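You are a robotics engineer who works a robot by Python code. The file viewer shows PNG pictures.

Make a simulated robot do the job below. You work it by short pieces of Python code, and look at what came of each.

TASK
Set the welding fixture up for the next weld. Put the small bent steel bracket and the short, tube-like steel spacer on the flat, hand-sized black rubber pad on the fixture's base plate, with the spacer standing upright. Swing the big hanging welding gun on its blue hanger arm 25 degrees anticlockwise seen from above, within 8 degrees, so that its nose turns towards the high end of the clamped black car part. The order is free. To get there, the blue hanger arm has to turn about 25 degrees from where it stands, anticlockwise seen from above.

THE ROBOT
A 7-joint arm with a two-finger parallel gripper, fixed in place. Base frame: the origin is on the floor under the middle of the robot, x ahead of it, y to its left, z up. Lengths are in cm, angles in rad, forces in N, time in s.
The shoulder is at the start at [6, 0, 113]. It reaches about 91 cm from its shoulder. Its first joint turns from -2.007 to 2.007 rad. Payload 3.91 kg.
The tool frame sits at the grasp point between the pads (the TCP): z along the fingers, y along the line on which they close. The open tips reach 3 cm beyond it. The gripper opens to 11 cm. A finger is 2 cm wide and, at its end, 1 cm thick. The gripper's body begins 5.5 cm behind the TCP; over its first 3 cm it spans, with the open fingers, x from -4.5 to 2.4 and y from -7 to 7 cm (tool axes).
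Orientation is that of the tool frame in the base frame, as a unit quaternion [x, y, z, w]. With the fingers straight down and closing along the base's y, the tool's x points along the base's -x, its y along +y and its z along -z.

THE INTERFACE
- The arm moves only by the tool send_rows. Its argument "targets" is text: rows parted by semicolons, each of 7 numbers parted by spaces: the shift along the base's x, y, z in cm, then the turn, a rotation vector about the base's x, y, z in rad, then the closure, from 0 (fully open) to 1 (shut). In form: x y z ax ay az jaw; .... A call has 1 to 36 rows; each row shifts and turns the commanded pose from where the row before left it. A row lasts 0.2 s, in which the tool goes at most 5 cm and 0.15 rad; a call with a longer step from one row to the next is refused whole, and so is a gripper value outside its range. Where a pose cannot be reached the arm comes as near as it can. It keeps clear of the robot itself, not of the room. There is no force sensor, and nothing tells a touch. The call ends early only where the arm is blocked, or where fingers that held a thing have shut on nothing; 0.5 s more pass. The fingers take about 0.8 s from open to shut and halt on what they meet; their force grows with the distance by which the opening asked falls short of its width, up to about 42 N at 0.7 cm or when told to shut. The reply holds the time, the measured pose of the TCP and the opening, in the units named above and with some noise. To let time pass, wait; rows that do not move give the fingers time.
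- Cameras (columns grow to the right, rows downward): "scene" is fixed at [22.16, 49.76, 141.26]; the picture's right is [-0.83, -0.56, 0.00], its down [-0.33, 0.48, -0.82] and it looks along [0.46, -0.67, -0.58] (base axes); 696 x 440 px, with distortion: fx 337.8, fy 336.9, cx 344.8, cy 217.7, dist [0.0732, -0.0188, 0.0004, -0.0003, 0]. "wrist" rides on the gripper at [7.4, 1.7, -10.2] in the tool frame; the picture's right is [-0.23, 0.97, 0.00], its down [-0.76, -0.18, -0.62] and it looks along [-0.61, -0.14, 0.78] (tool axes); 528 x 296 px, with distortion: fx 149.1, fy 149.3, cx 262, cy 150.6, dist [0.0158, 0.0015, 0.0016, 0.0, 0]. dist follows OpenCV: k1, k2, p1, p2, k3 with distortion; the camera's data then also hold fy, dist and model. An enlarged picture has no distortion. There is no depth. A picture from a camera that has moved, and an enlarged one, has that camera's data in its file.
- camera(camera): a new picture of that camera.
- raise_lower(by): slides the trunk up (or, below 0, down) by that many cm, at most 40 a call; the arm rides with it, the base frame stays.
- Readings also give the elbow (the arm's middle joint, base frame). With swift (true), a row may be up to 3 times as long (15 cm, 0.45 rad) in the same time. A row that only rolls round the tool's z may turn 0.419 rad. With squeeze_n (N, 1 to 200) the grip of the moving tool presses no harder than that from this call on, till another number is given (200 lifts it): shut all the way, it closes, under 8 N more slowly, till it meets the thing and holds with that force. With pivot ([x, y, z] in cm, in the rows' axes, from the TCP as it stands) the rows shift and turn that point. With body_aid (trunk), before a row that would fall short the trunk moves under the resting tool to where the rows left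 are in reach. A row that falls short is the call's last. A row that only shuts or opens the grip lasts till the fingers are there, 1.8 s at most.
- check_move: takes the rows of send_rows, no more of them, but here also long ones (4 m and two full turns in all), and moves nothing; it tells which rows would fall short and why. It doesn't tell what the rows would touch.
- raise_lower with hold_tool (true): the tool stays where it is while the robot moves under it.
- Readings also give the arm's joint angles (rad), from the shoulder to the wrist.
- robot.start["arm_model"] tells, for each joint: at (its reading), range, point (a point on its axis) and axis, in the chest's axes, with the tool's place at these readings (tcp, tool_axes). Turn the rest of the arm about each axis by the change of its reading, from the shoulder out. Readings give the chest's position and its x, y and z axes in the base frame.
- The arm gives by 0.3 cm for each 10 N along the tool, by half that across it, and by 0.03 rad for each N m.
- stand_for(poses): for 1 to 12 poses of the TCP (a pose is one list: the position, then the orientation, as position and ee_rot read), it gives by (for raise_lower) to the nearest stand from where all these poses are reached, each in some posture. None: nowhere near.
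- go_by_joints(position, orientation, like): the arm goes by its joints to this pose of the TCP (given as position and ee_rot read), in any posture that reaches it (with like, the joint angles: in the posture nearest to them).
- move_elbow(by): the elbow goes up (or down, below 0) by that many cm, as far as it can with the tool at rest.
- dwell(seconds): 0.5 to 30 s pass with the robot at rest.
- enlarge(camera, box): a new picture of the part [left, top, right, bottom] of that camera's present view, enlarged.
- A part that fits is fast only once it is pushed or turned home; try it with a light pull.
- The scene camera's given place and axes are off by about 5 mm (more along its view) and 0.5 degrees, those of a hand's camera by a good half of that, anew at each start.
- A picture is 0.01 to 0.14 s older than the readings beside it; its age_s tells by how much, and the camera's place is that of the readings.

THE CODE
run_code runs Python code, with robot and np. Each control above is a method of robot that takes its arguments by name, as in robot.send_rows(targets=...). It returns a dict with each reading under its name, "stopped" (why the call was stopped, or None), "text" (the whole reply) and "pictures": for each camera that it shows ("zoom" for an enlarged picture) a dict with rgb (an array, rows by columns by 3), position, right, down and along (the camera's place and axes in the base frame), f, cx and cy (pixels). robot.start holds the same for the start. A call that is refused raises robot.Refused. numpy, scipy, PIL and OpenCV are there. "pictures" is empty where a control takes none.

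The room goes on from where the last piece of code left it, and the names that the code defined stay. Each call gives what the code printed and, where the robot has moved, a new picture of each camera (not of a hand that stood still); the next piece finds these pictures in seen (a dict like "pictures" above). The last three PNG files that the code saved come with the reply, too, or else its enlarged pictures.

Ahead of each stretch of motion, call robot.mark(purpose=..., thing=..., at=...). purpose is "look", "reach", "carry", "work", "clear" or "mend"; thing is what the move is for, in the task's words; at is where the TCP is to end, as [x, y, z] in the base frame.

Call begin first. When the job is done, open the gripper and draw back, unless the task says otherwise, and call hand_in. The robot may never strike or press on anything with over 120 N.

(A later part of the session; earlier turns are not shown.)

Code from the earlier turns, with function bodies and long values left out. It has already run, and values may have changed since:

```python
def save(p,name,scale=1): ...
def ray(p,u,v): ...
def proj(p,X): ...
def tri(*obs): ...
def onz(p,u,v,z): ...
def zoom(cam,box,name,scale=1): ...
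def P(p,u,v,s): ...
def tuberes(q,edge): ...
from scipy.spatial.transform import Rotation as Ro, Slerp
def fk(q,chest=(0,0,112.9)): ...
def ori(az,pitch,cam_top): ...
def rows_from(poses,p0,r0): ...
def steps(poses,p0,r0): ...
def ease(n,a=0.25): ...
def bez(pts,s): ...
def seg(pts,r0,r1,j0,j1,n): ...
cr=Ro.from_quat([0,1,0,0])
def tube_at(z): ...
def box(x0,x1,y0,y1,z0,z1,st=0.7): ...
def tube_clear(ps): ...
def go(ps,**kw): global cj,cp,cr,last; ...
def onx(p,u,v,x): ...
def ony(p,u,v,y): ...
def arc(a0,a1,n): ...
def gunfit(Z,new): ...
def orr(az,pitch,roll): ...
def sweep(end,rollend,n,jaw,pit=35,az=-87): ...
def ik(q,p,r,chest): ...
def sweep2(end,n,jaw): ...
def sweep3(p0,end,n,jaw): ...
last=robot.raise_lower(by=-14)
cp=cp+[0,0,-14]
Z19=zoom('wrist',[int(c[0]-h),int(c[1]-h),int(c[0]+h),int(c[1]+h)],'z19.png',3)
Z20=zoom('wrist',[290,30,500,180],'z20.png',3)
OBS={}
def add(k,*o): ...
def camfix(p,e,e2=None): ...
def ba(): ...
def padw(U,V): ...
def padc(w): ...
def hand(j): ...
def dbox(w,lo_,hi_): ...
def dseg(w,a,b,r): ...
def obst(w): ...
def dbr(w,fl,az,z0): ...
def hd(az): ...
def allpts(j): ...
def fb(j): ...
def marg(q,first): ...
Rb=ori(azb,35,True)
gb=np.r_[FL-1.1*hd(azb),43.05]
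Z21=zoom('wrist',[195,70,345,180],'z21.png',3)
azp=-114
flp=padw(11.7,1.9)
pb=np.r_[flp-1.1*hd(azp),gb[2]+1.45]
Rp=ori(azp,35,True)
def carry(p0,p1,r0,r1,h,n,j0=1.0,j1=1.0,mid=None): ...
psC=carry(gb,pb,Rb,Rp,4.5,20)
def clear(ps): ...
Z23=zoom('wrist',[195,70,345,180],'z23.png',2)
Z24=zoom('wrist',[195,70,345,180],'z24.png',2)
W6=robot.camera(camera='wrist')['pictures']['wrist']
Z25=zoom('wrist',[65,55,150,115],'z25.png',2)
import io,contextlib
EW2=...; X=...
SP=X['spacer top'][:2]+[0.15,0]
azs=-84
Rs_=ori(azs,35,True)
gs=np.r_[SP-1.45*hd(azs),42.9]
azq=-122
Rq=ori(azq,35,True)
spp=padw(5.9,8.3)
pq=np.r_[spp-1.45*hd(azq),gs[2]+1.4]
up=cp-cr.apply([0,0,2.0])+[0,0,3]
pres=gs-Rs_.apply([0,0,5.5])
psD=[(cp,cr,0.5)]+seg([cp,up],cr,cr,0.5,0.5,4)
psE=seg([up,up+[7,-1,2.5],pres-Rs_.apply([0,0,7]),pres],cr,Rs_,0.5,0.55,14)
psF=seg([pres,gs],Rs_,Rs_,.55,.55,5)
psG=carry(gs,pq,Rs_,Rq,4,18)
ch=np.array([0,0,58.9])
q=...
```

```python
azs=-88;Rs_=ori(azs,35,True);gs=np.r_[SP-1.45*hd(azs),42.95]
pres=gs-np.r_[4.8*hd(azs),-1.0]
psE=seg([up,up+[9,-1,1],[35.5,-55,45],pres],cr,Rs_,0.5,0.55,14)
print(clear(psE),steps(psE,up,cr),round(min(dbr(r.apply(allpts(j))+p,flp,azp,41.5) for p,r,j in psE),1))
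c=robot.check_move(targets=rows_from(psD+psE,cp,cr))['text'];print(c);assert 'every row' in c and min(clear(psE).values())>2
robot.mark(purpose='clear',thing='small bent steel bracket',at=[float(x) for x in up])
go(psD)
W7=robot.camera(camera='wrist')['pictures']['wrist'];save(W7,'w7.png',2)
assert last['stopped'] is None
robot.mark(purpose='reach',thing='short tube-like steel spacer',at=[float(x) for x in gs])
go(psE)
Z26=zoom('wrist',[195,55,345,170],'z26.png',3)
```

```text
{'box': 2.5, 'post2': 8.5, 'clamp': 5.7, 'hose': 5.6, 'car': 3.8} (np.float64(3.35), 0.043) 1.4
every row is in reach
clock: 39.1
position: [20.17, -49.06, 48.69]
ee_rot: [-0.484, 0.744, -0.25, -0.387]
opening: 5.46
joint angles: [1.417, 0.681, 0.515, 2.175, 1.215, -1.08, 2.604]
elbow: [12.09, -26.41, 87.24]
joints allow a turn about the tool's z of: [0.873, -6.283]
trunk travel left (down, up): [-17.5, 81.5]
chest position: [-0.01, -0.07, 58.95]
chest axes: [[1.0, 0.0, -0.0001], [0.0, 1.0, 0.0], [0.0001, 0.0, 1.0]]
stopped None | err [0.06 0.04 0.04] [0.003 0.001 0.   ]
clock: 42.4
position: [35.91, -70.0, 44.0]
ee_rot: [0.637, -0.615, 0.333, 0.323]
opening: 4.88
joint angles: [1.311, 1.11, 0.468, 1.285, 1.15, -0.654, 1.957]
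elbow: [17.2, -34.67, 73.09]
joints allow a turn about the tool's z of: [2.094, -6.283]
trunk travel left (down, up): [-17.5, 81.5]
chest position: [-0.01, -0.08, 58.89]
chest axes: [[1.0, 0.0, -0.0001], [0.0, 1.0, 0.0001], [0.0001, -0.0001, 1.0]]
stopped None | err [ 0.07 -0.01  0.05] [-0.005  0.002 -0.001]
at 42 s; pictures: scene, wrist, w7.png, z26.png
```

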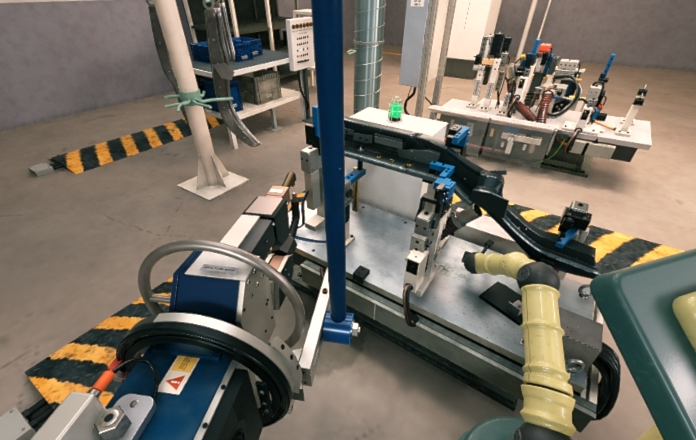

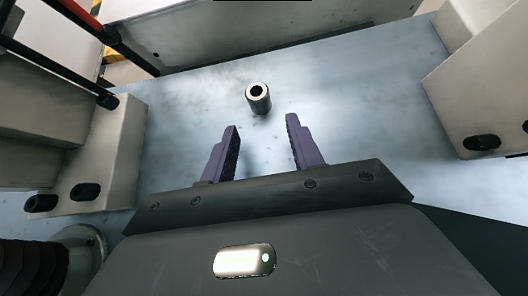

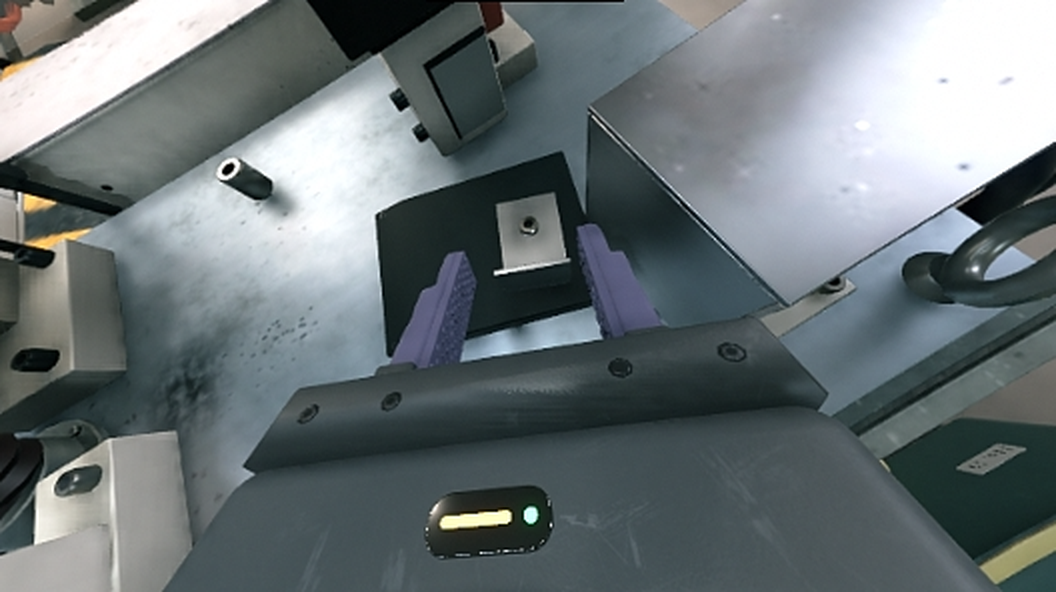

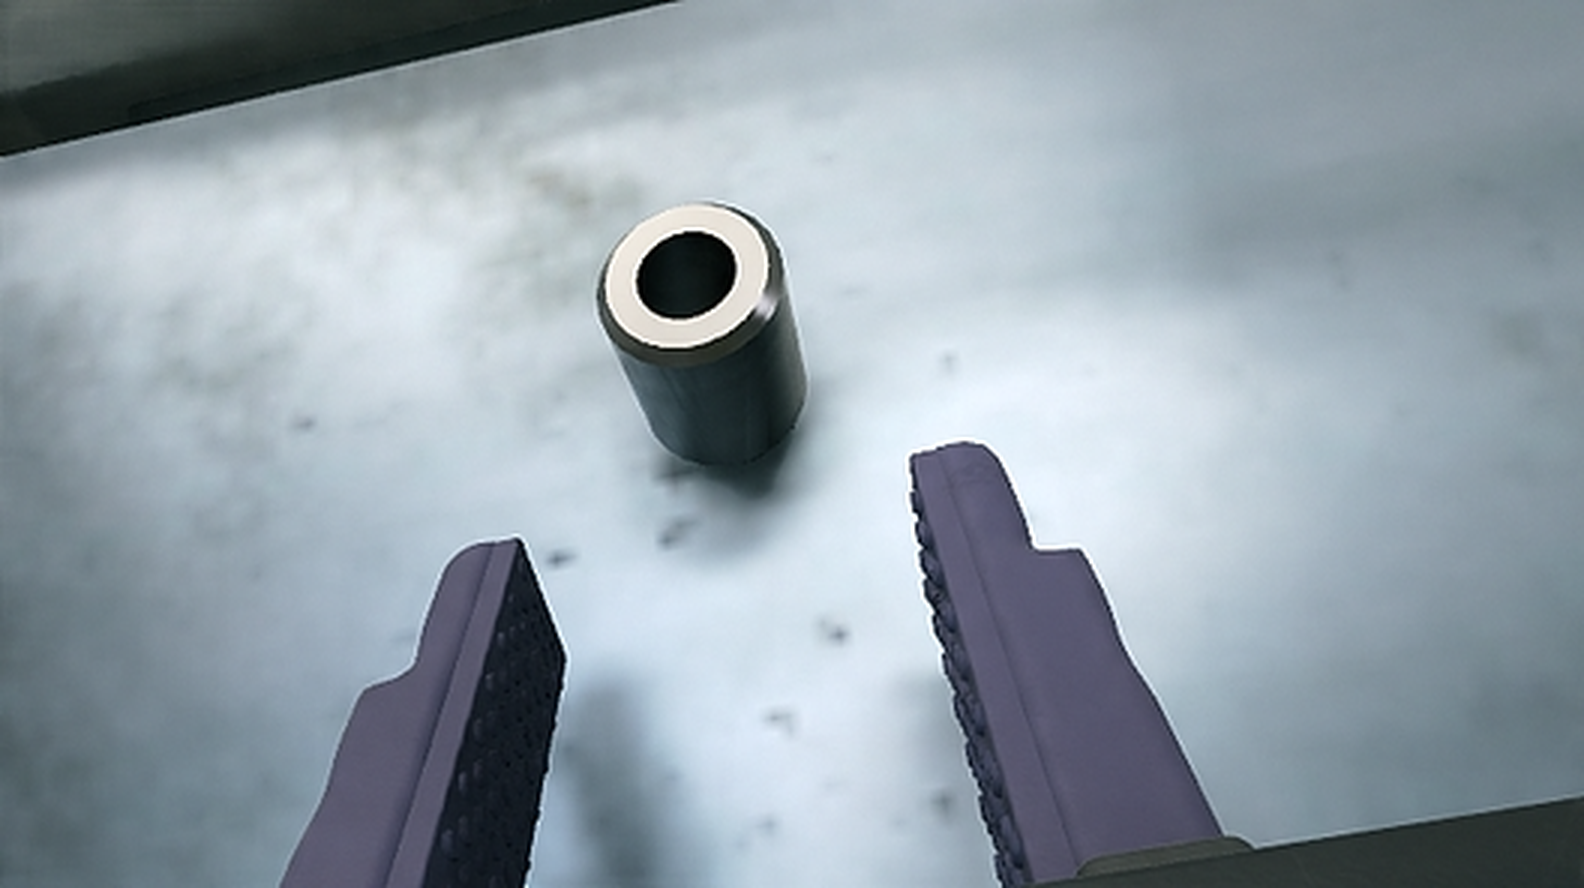

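```python
add('spacer top',('w8',P(Z26,687,275,3)));add('spotA',('w8',P(Z26,838,633,3)),('w6',P(Z25,729,550,2)));add('spotB',('w8',P(Z26,559,558,3)),('w6',P(Z25,406,525,2)))
with contextlib.redirect_stdout(io.StringIO()): ES,EW2,X=ba()
for k in('spacer top','pad kink','pad far R','pad near R top','spot4','spotA','spotB'): print(k,X[k].round(2))
Rt=Ro.from_quat(last['ee_rot']);pt=np.array(last['position']);Wc=camfix(Z26,EW2);ys=[]
for u,v in[(909,455),(519,537)]:
    o,d=ray(*P(Wc,u,v,3));o=Rt.inv().apply(o-pt);d=Rt.inv().apply(d);w=o+d*(3-o[2])/d[2];ys.append(w[1]);print(w.round(2))
print('spacer in tool',Rt.inv().apply(X['spacer top']-pt).round(2),'finger mid',np.mean(ys))
W7f=camfix(W7,EW2)
print('bracket on pad',padc([onz(*P(W7f,u,v,2),z) for u,v,z in[(497,205,41.8),(555,193,41.8),(495,273,45),(570,261,45)]]).round(1))
print('pad',padc([onz(*P(W7f,u,v,2),41.6) for u,v in[(562,152),(401,201)]]).round(1))
```

```text
spacer top [ 35.87 -75.97  42.97]
pad kink [ 24.07 -63.64  41.98]
pad far R [ 11.76 -59.47  41.54]
pad near R top [ 15.33 -48.25  41.17]
spot4 [ 43.68 -62.06  39.77]
spotA [ 34.73 -72.06  39.27]
spotB [ 38.82 -73.85  39.88]
[0.66 2.56 3.  ]
[ 0.71 -2.43  3.  ]
spacer in tool [2.55 0.24 5.49] finger mid 0.06505895729113464
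bracket on pad [[10.3  8.7]
 [14.6  8.1]
 [ 9.7  2. ]
 [14.   1.4]]
pad [[16.1 11.5]
 [ 2.8 11.9]]
at 42 s; pictures: none, as the robot has not moved
```

```python
OBS['spotA'][-1]=('w6',P(Z25,638,470,2))
buf=io.StringIO()
with contextlib.redirect_stdout(buf): ES,EW2,X=ba()
print(buf.getvalue().split('\n')[0])
for k in('spacer top','pad kink','pad far R','pad near R top','spot4','spotA','spotB'): print(k,X[k].round(2))
Wc=camfix(Z26,EW2);ys=[]
for u,v in[(909,455),(519,537)]:
    o,d=ray(*P(Wc,u,v,3));o=Rt.inv().apply(o-pt);d=Rt.inv().apply(d);w=o+d*(3-o[2])/d[2];ys.append(w[1]);print(w.round(2))
print('spacer in tool',Rt.inv().apply(X['spacer top']-pt).round(2),'finger mid',np.mean(ys),gs)
print(onz(*P(Wc,687,275,3),X['spacer top'][2]))
```

```text
cost 18.1025192729939 scene [-1.130e-02 -3.470e-02  7.132e-01 -3.000e-04 -5.000e-04  1.000e-03] wrist [ 0.0739  0.0062 -0.0605  0.0017  0.0052 -0.0005]
spacer top [ 35.93 -76.24  43.  ]
pad kink [ 24.06 -63.9   41.87]
pad far R [ 11.55 -59.8   41.43]
pad near R top [ 15.32 -48.43  41.37]
spot4 [ 43.63 -62.11  40.06]
spotA [ 34.7  -72.04  39.96]
spotB [ 38.86 -73.99  40.  ]
[0.85 2.56 3.  ]
[ 0.87 -2.44  3.  ]
spacer in tool [2.73 0.2  5.7 ] finger mid 0.059733711293718184 [ 36.01236023 -74.78903647  42.95      ]
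[ 35.94 -76.28  43.  ]
at 42 s; pictures: none, as the robot has not moved
```

```python
gs=np.array([35.88,-74.85,42.92])
ps=seg([cp,gs],cr,Rs_,0.55,0.63,6)+[(gs,Rs_,1.0)]
go(ps,squeeze_n=18)
zg2=last['position'][2]
spp=padw(6.0,8.1);pq=np.r_[spp-1.4*hd(azq),gs[2]+1.35]
pts=[gs,gs+[0,0.5,2.2],[36,-63,45.3],[33,-59,46.5],pq+[0,0,2.6],pq+[0,0,2.0],pq]
sl=Slerp([0,1],Ro.concatenate([Rs_,Rq]))
psG=[(bez(pts,s),sl(float(np.clip(bez([[0],[0],[0],[.5],[1],[1],[1]],s)[0],0,1))),1.0) for s in ease(22,0.25)]
print(clear(psG),steps(psG,cp,cr),round(min(dbr(r.apply(allpts(.66))+p,flp,azp,41.5) for p,r,j in psG),1),robot.check_move(targets=rows_from(psG,cp,cr))['text'])
off=Rs_.inv().apply(np.array([35.95,-76.25,40])-gs)
print([(padc(p+r.apply(off)).round(1).tolist(),round(float((p+r.apply(off))[2]),1)) for p,r,j in psG])
Z27=zoom('wrist',[195,70,345,180],'z27.png',2)
```

```text
clock: 45.2
position: [35.96, -74.76, 42.92]
ee_rot: [0.637, -0.617, 0.331, 0.322]
opening: 2.23
joint angles: [1.299, 1.241, 0.476, 0.988, 1.335, -0.593, 1.672]
elbow: [17.88, -36.25, 68.44]
joints allow a turn about the tool's z of: [1.396, -4.712]
trunk travel left (down, up): [-17.5, 81.5]
chest position: [-0.01, -0.07, 58.89]
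chest axes: [[1.0, 0.0, -0.0001], [0.0, 1.0, 0.0001], [0.0001, -0.0001, 1.0]]
stopped None | err [0.08 0.09 0.  ] [-0.     0.002 -0.004]
{'box': 6.5, 'post2': 5.8, 'clamp': 6.0, 'hose': 5.0, 'car': 3.1} (np.float64(2.18), 0.067) 1.2 every row is in reach
[([-12.2, 19.9], 40.1), ([-12.1, 19.8], 40.3), ([-12.0, 19.4], 40.6), ([-11.7, 18.7], 41.0), ([-11.2, 17.4], 41.4), ([-10.3, 15.7], 41.8), ([-9.1, 13.9], 42.1), ([-7.7, 12.2], 42.5), ([-6.1, 10.8], 42.7), ([-4.4, 9.6], 43.0), ([-2.5, 8.8], 43.1), ([-0.7, 8.3], 43.3), ([1.1, 8.0], 43.3), ([2.6, 7.9], 43.3), ([4.0, 7.9], 43.2), ([5.0, 8.0], 43.0), ([5.6, 8.0], 42.6), ([5.9, 8.1], 42.3), ([6.0, 8.1], 41.9), ([6.0, 8.1], 41.6), ([6.0, 8.1], 41.4), ([6.0, 8.1], 41.4)]
at 45 s; pictures: scene, wrist, z27.png
```

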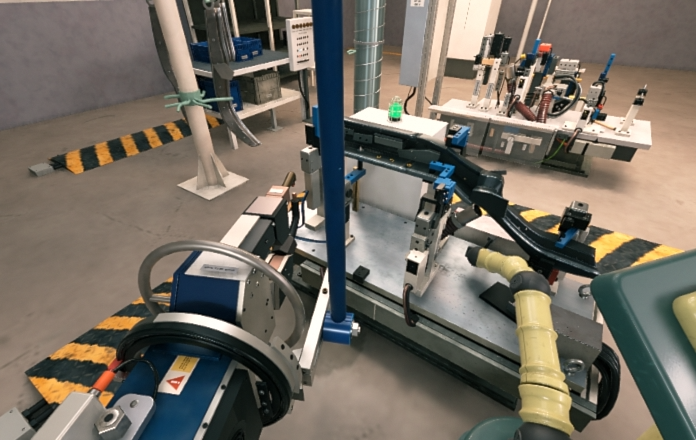

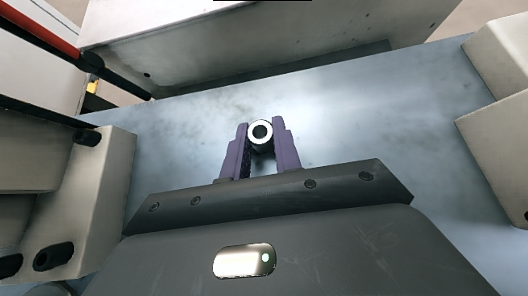

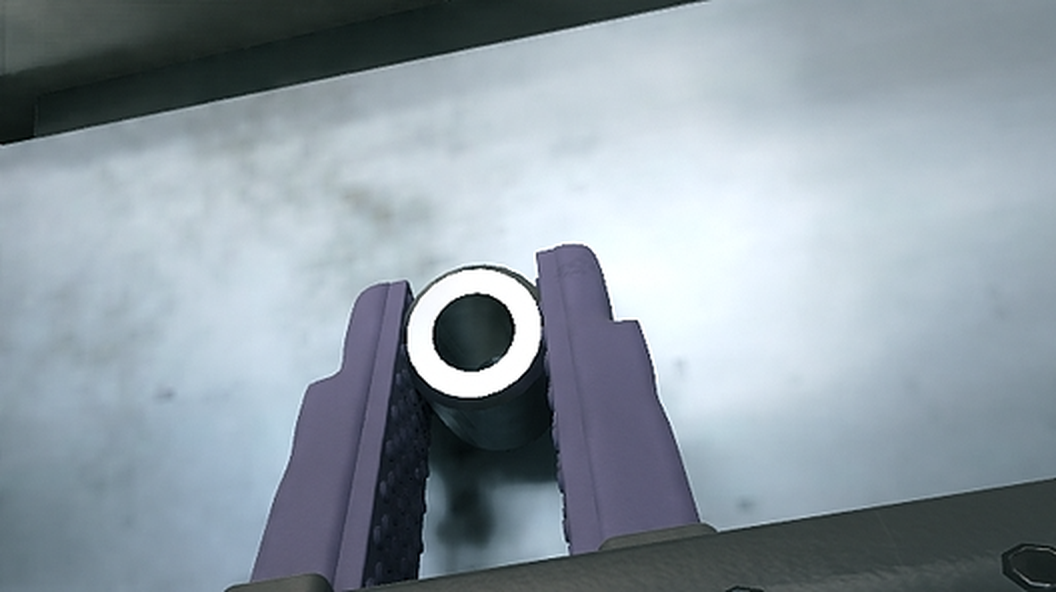

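```python
pq[2]=gs[2]+1.5
pts=[gs,gs+[0,0.5,2.2],[36,-63,45.3],[33,-59,46.5],pq+[0,0,2.5],pq+[0,0,1.9],pq]
psG=[(bez(pts,s),sl(float(np.clip(bez([[0],[0],[0],[.5],[1],[1],[1]],s)[0],0,1))),1.0) for s in ease(22,0.25)]
robot.mark(purpose='carry',thing='short tube-like steel spacer',at=[float(x) for x in pq])
go(psG)
Z28=zoom('wrist',[195,70,345,180],'z28.png',2)
r_=robot.camera(camera='wrist');W9=r_['pictures']['wrist'];save(W9,'w9.png',3);print(r_.get('position'))
```

```text
clock: 49.7
position: [23.23, -58.14, 44.79]
ee_rot: [-0.429, 0.776, -0.225, -0.405]
opening: 2.24
joint angles: [1.325, 0.911, 0.431, 1.745, 1.365, -1.096, 2.433]
elbow: [15.57, -31.27, 80.15]
joints allow a turn about the tool's z of: [0.524, -5.411]
trunk travel left (down, up): [-17.5, 81.5]
chest position: [-0.02, -0.05, 58.95]
chest axes: [[1.0, 0.0, 0.0001], [0.0, 1.0, -0.0005], [-0.0001, 0.0005, 1.0]]
stopped None | err [ 0.05 -0.03  0.37] [-0.003  0.    -0.001]
None
at 50 s; pictures: scene, wrist, z28.png, w9.png
```

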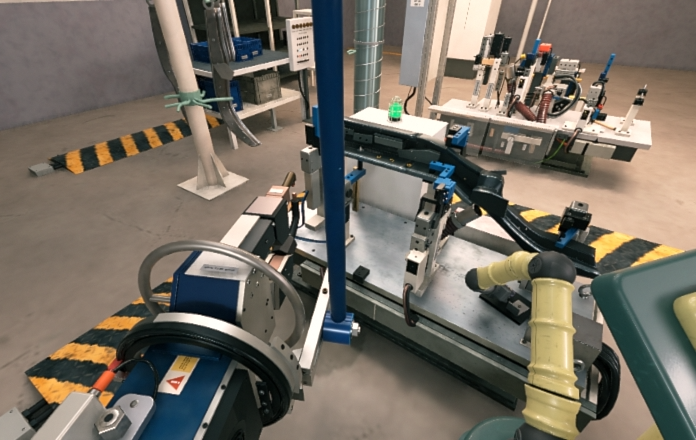

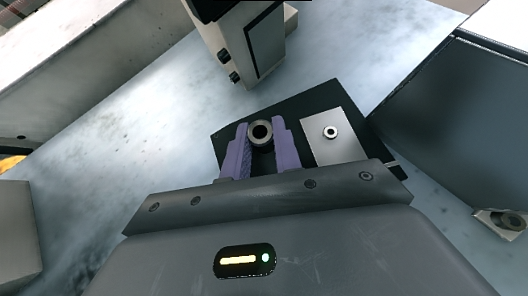

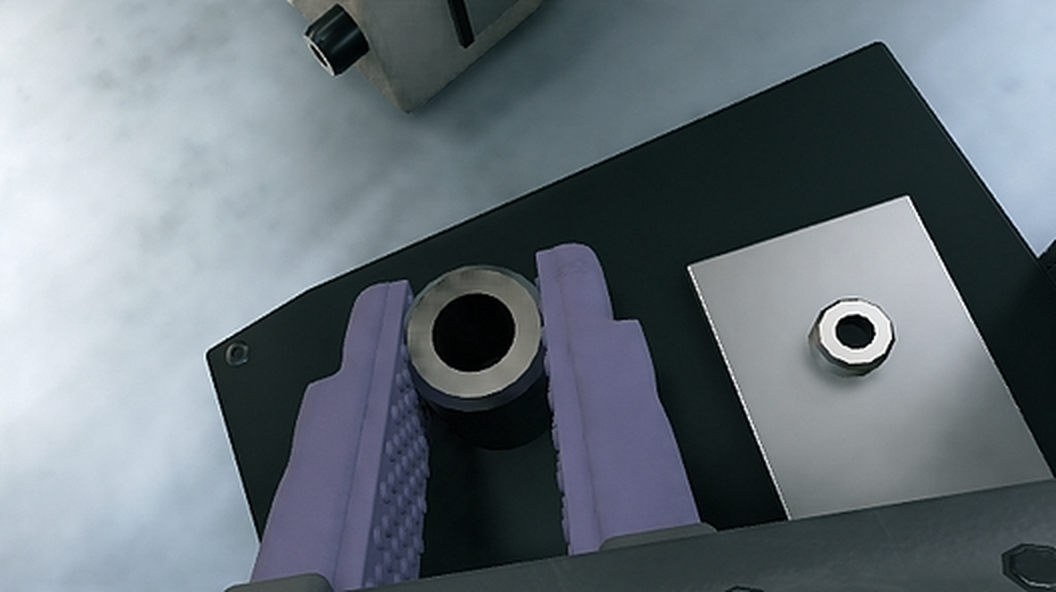

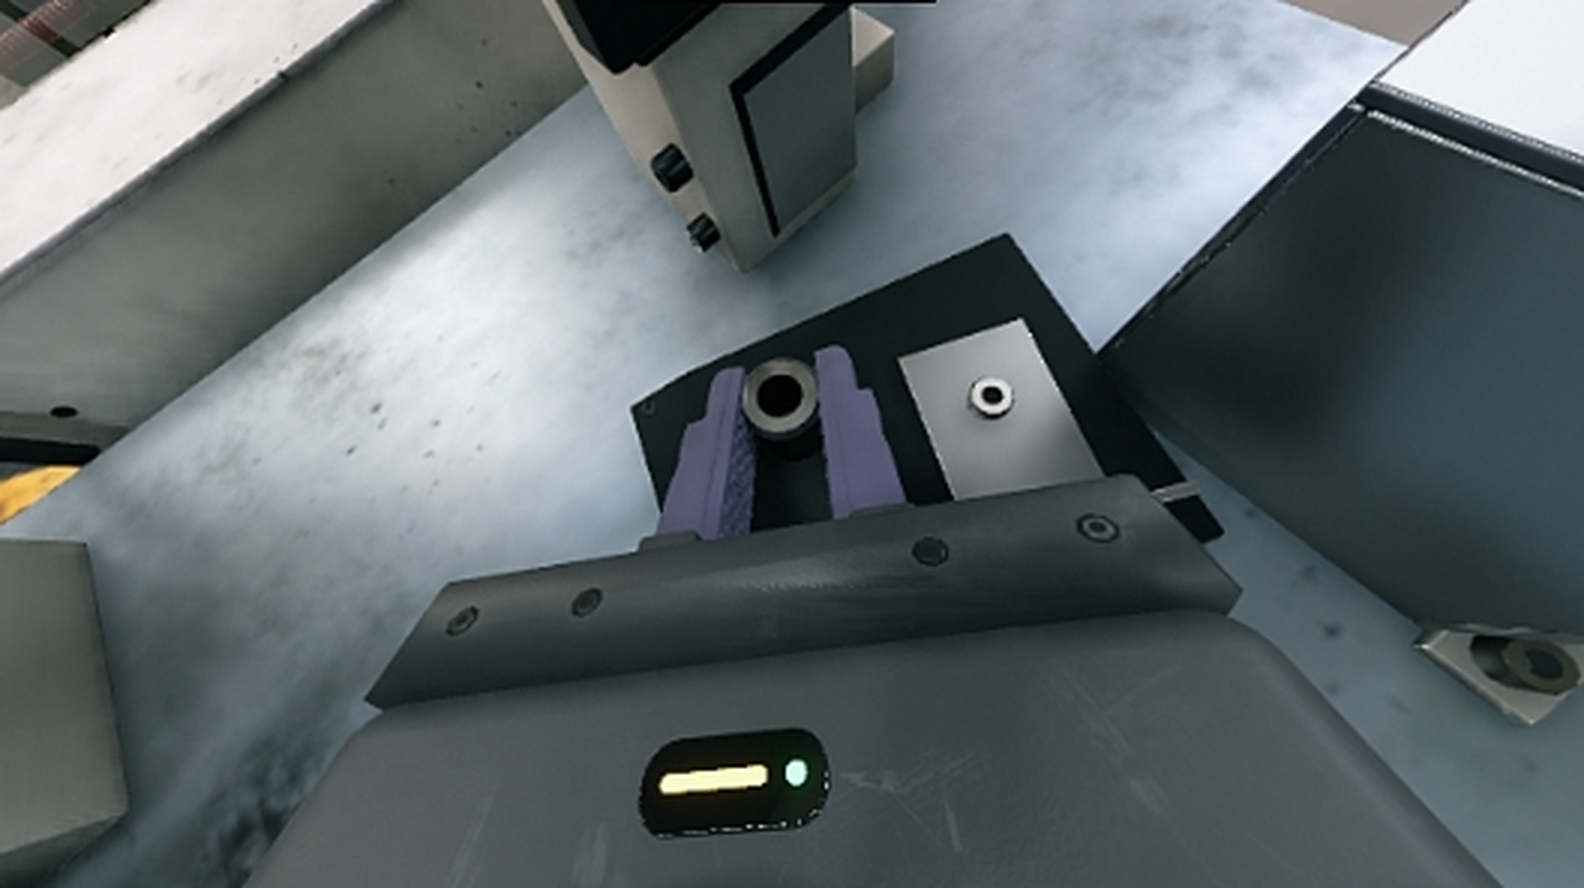

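```python
print('bracket',Z21['position'],Z23['position'],Z24['position'],W6['position'],Z25['position'])
print('spacer',Z27['position'],Z28['position'],W9['position'],seen['wrist']['position'])
for i in range(3): print(robot.camera(camera='wrist')['pictures']['wrist']['position'])
f=lambda p:camfix(p,EW2)
print('nut on pad',tri(P(f(Z28),854,331,2),P(f(W7),529,224,2)),'on plate',X['nut'].round(2))
print('far L',tri(P(f(Z28),688,266,2),P(f(W7),497,205,2)),X['br far L'].round(2))
print('pad far R',tri(P(f(Z28),880,42,2),P(f(W6),843,190,3),P(f(Z20),949,227,3)))
print('pad screw',tri(P(f(Z28),237,353,2),P(f(Z24),9,176,2),P(f(Z19),1213,445,3)))
for z in (41.4,41.8,42.2): print(z,'bracket width',np.linalg.norm(onz(*P(f(Z28),688,266,2),z)-onz(*P(f(Z28),908,195,2),z)), z-1.5,np.linalg.norm(onz(*P(f(Z21),552,210,3),z-1.5)-onz(*P(f(Z21),839,141,3),z-1.5)))
```

```text
bracket [ 34.18 -52.5   55.07] [ 34.11 -52.59  55.14] [ 19.47 -46.06  56.82] [ 19.47 -46.06  56.82] [ 19.47 -46.06  56.82]
spacer [ 34.17 -70.78  54.87] [ 23.86 -53.58  56.78] [ 23.86 -53.58  56.78] [ 23.86 -53.58  56.78]
[ 23.86 -53.58  56.78]
[ 23.86 -53.58  56.78]
[ 23.86 -53.58  56.78]
nut on pad (array([ 17.13, -55.37,  42.56]), [0.0, 0.0]) on plate [ 36.38 -61.95  40.82]
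far L (array([ 18.11, -58.48,  42.06]), [0.03, 0.03]) [ 38.68 -64.25  40.3 ]
pad far R (array([ 11.63, -59.71,  41.56]), [0.09, 0.05, 0.12])
pad screw (array([ 26.21, -64.21,  41.4 ]), [0.09, 0.03, 0.07])
41.4 bracket width 4.478359074482528 39.9 4.470760561694174
41.8 bracket width 4.370823720993562 40.3 4.350356307246566
42.2 bracket width 4.245774369888256 40.7 4.230650068251922
at 50 s; pictures: none, as the robot has not moved
```

```python
end=np.array([29,-46,58.]);Re=ori(-108,35,True)
pts=[cp,cp+[1.0,1.0,5],cp+[3,4,9],end];sl=Slerp([0,1],Ro.concatenate([cr,Re]))
psH=[(cp,cr,0.69)]
for s in ease(13,0.3):
    k=float(np.clip((s-0.3)/0.7,0,1));psH.append((bez(pts,s),sl(k),0.69*(1-k)))
spw=padw(6.0,8.1)
print(clear(psH),steps(psH,cp,cr),'bracket',[round(dbr(r.apply(allpts(j))+p,flp,azp,41.6),1) for p,r,j in psH],'spacer',[round(dseg(r.apply(allpts(j))+p,np.r_[spw,41.6],np.r_[spw,44],1.12),1) for p,r,j in psH])
c=robot.check_move(targets=rows_from(psH,cp,cr))['text'];print(c);assert 'every row' in c
robot.mark(purpose='clear',thing='short tube-like steel spacer',at=[float(x) for x in end])
go(psH)
W10=robot.camera(camera='wrist')['pictures']['wrist']
u=proj(W10,[np.r_[padw(8,6),42]])[0]
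Z29=zoom('wrist',[int(u[0]-70),int(u[1]-50),int(u[0]+70),int(u[1]+50)],'z29.png',2)
Z30=zoom('scene',[455,260,585,360],'z30.png',2)
Z31=zoom('scene',[200,200,420,400],'z31.png',2)
```

```text
{'box': 6.5, 'post2': 5.7, 'clamp': 7.7, 'hose': 14.9, 'car': 6.2} (np.float64(2.44), 0.038) bracket [np.float64(1.3), np.float64(1.4), np.float64(1.6), np.float64(2.1), np.float64(2.7), np.float64(3.5), np.float64(4.0), np.float64(4.6), np.float64(5.9), np.float64(7.6), np.float64(9.4), np.float64(10.9), np.float64(11.9), np.float64(12.2)] spacer [np.float64(0.6), np.float64(0.6), np.float64(0.5), np.float64(0.5), np.float64(1.0), np.float64(2.5), np.float64(4.3), np.float64(6.3), np.float64(8.5), np.float64(10.8), np.float64(13.1), np.float64(14.9), np.float64(16.0), np.float64(16.4)]
every row is in reach
clock: 53.2
position: [29.04, -45.93, 58.08]
ee_rot: [-0.52, 0.719, -0.272, -0.373]
opening: 10.84
joint angles: [1.299, 0.503, 0.623, 2.075, 1.499, -1.075, 2.328]
elbow: [13.77, -20.15, 91.61]
joints allow a turn about the tool's z of: [0.698, -5.236]
trunk travel left (down, up): [-17.5, 81.5]
chest position: [-0.02, -0.08, 58.88]
chest axes: [[1.0, 0.0, 0.0], [0.0, 1.0, 0.0002], [0.0, -0.0002, 1.0]]
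stopped None | err [0.04 0.07 0.08] [-0.001 -0.003 -0.003]
at 53 s; pictures: scene, wrist, z29.png, z30.png, z31.png
```

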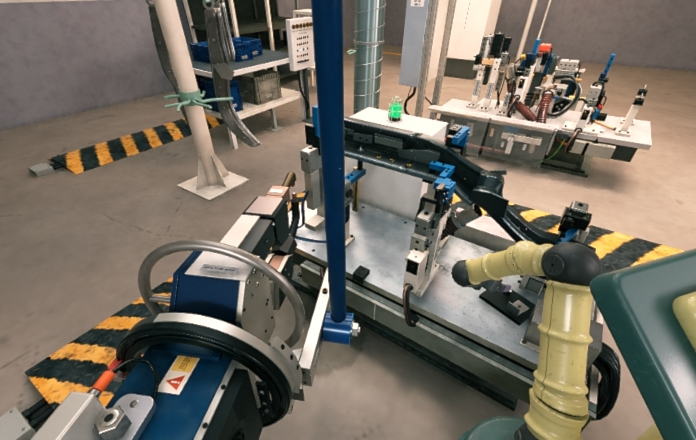

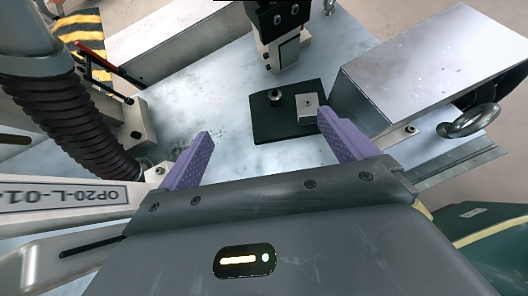

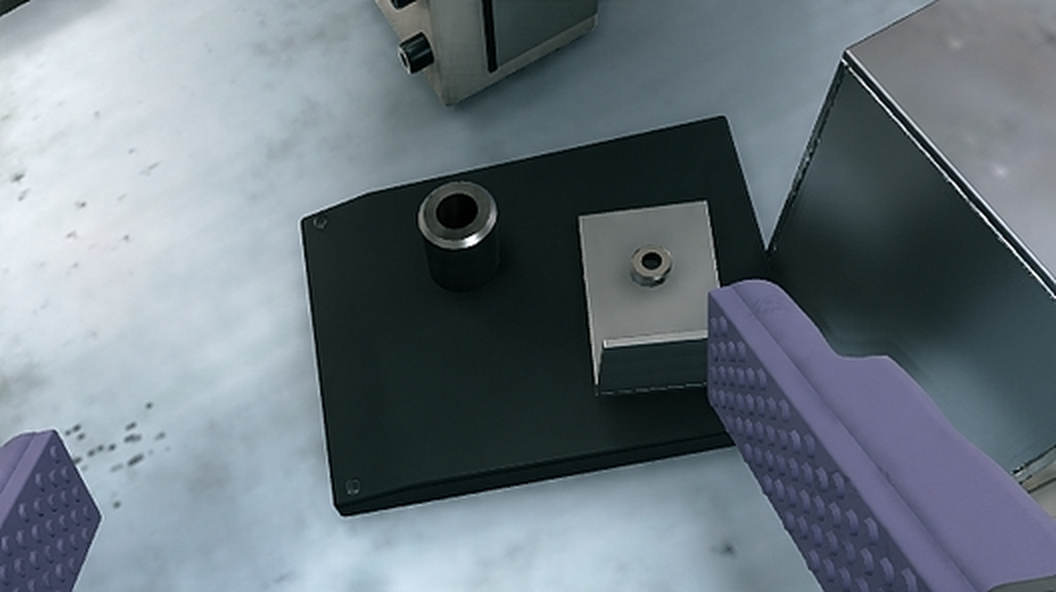

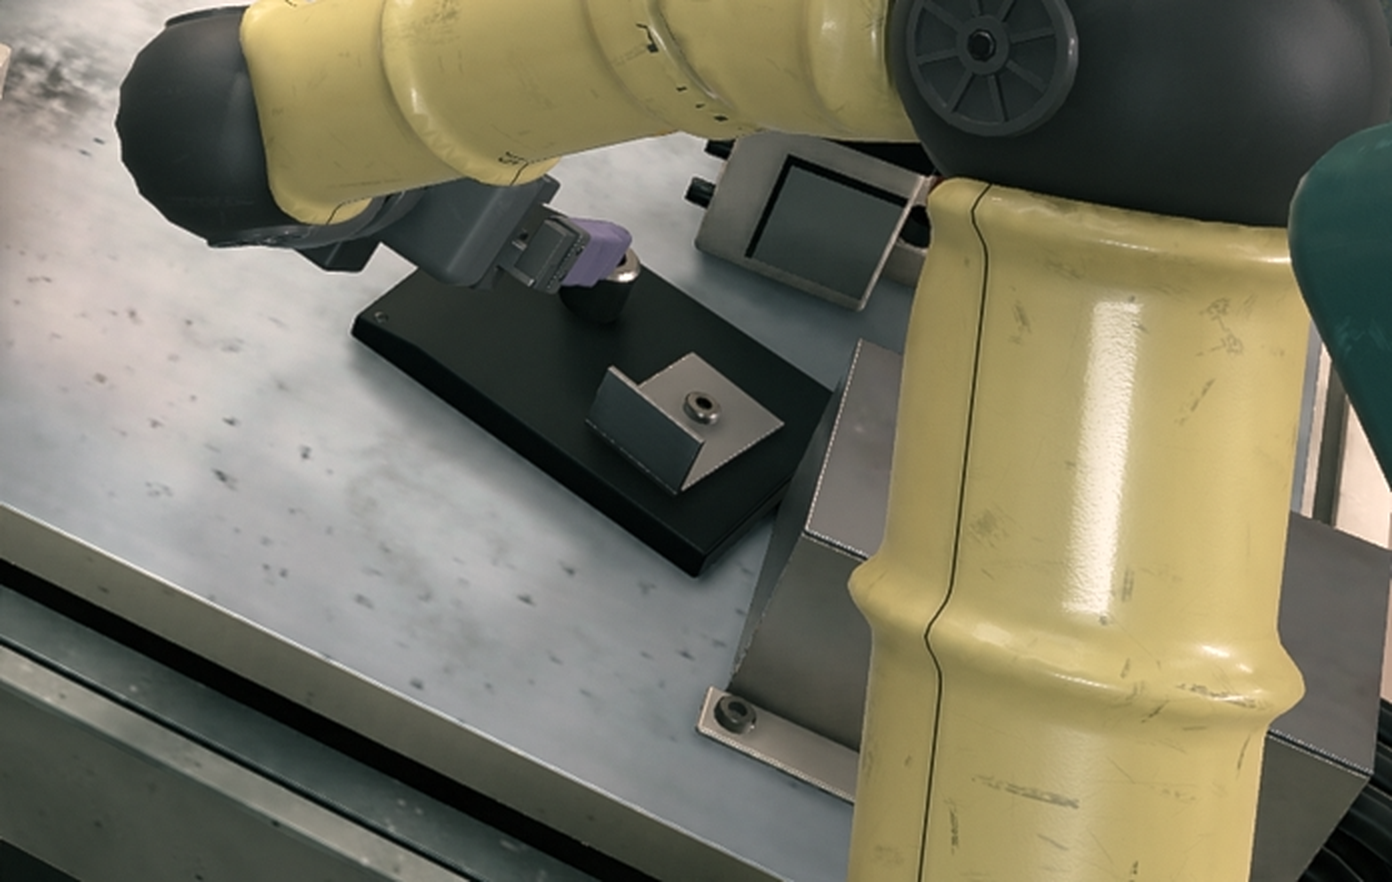

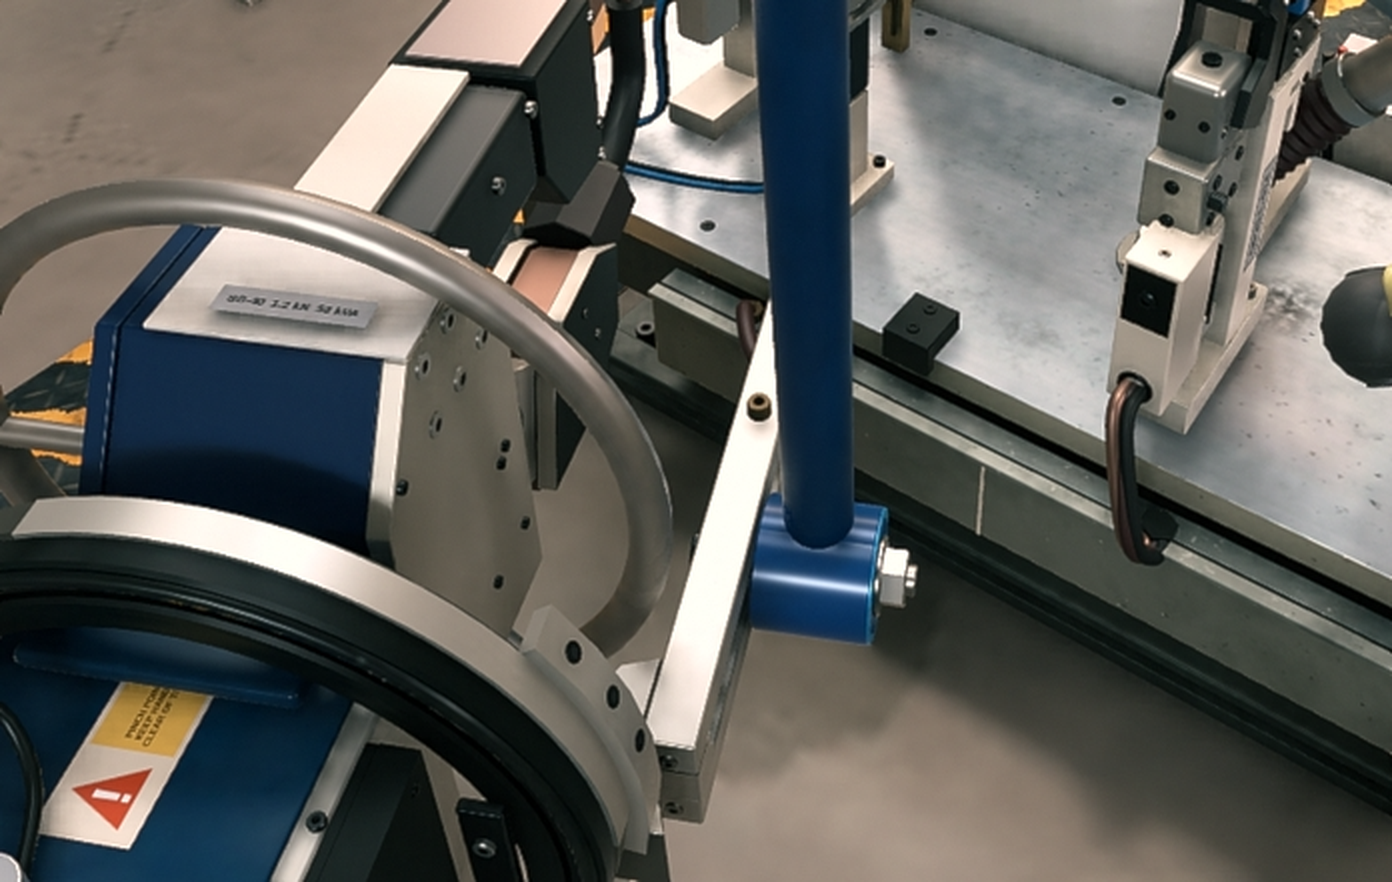

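Request:
hand_in()

```text
Handed in.
```

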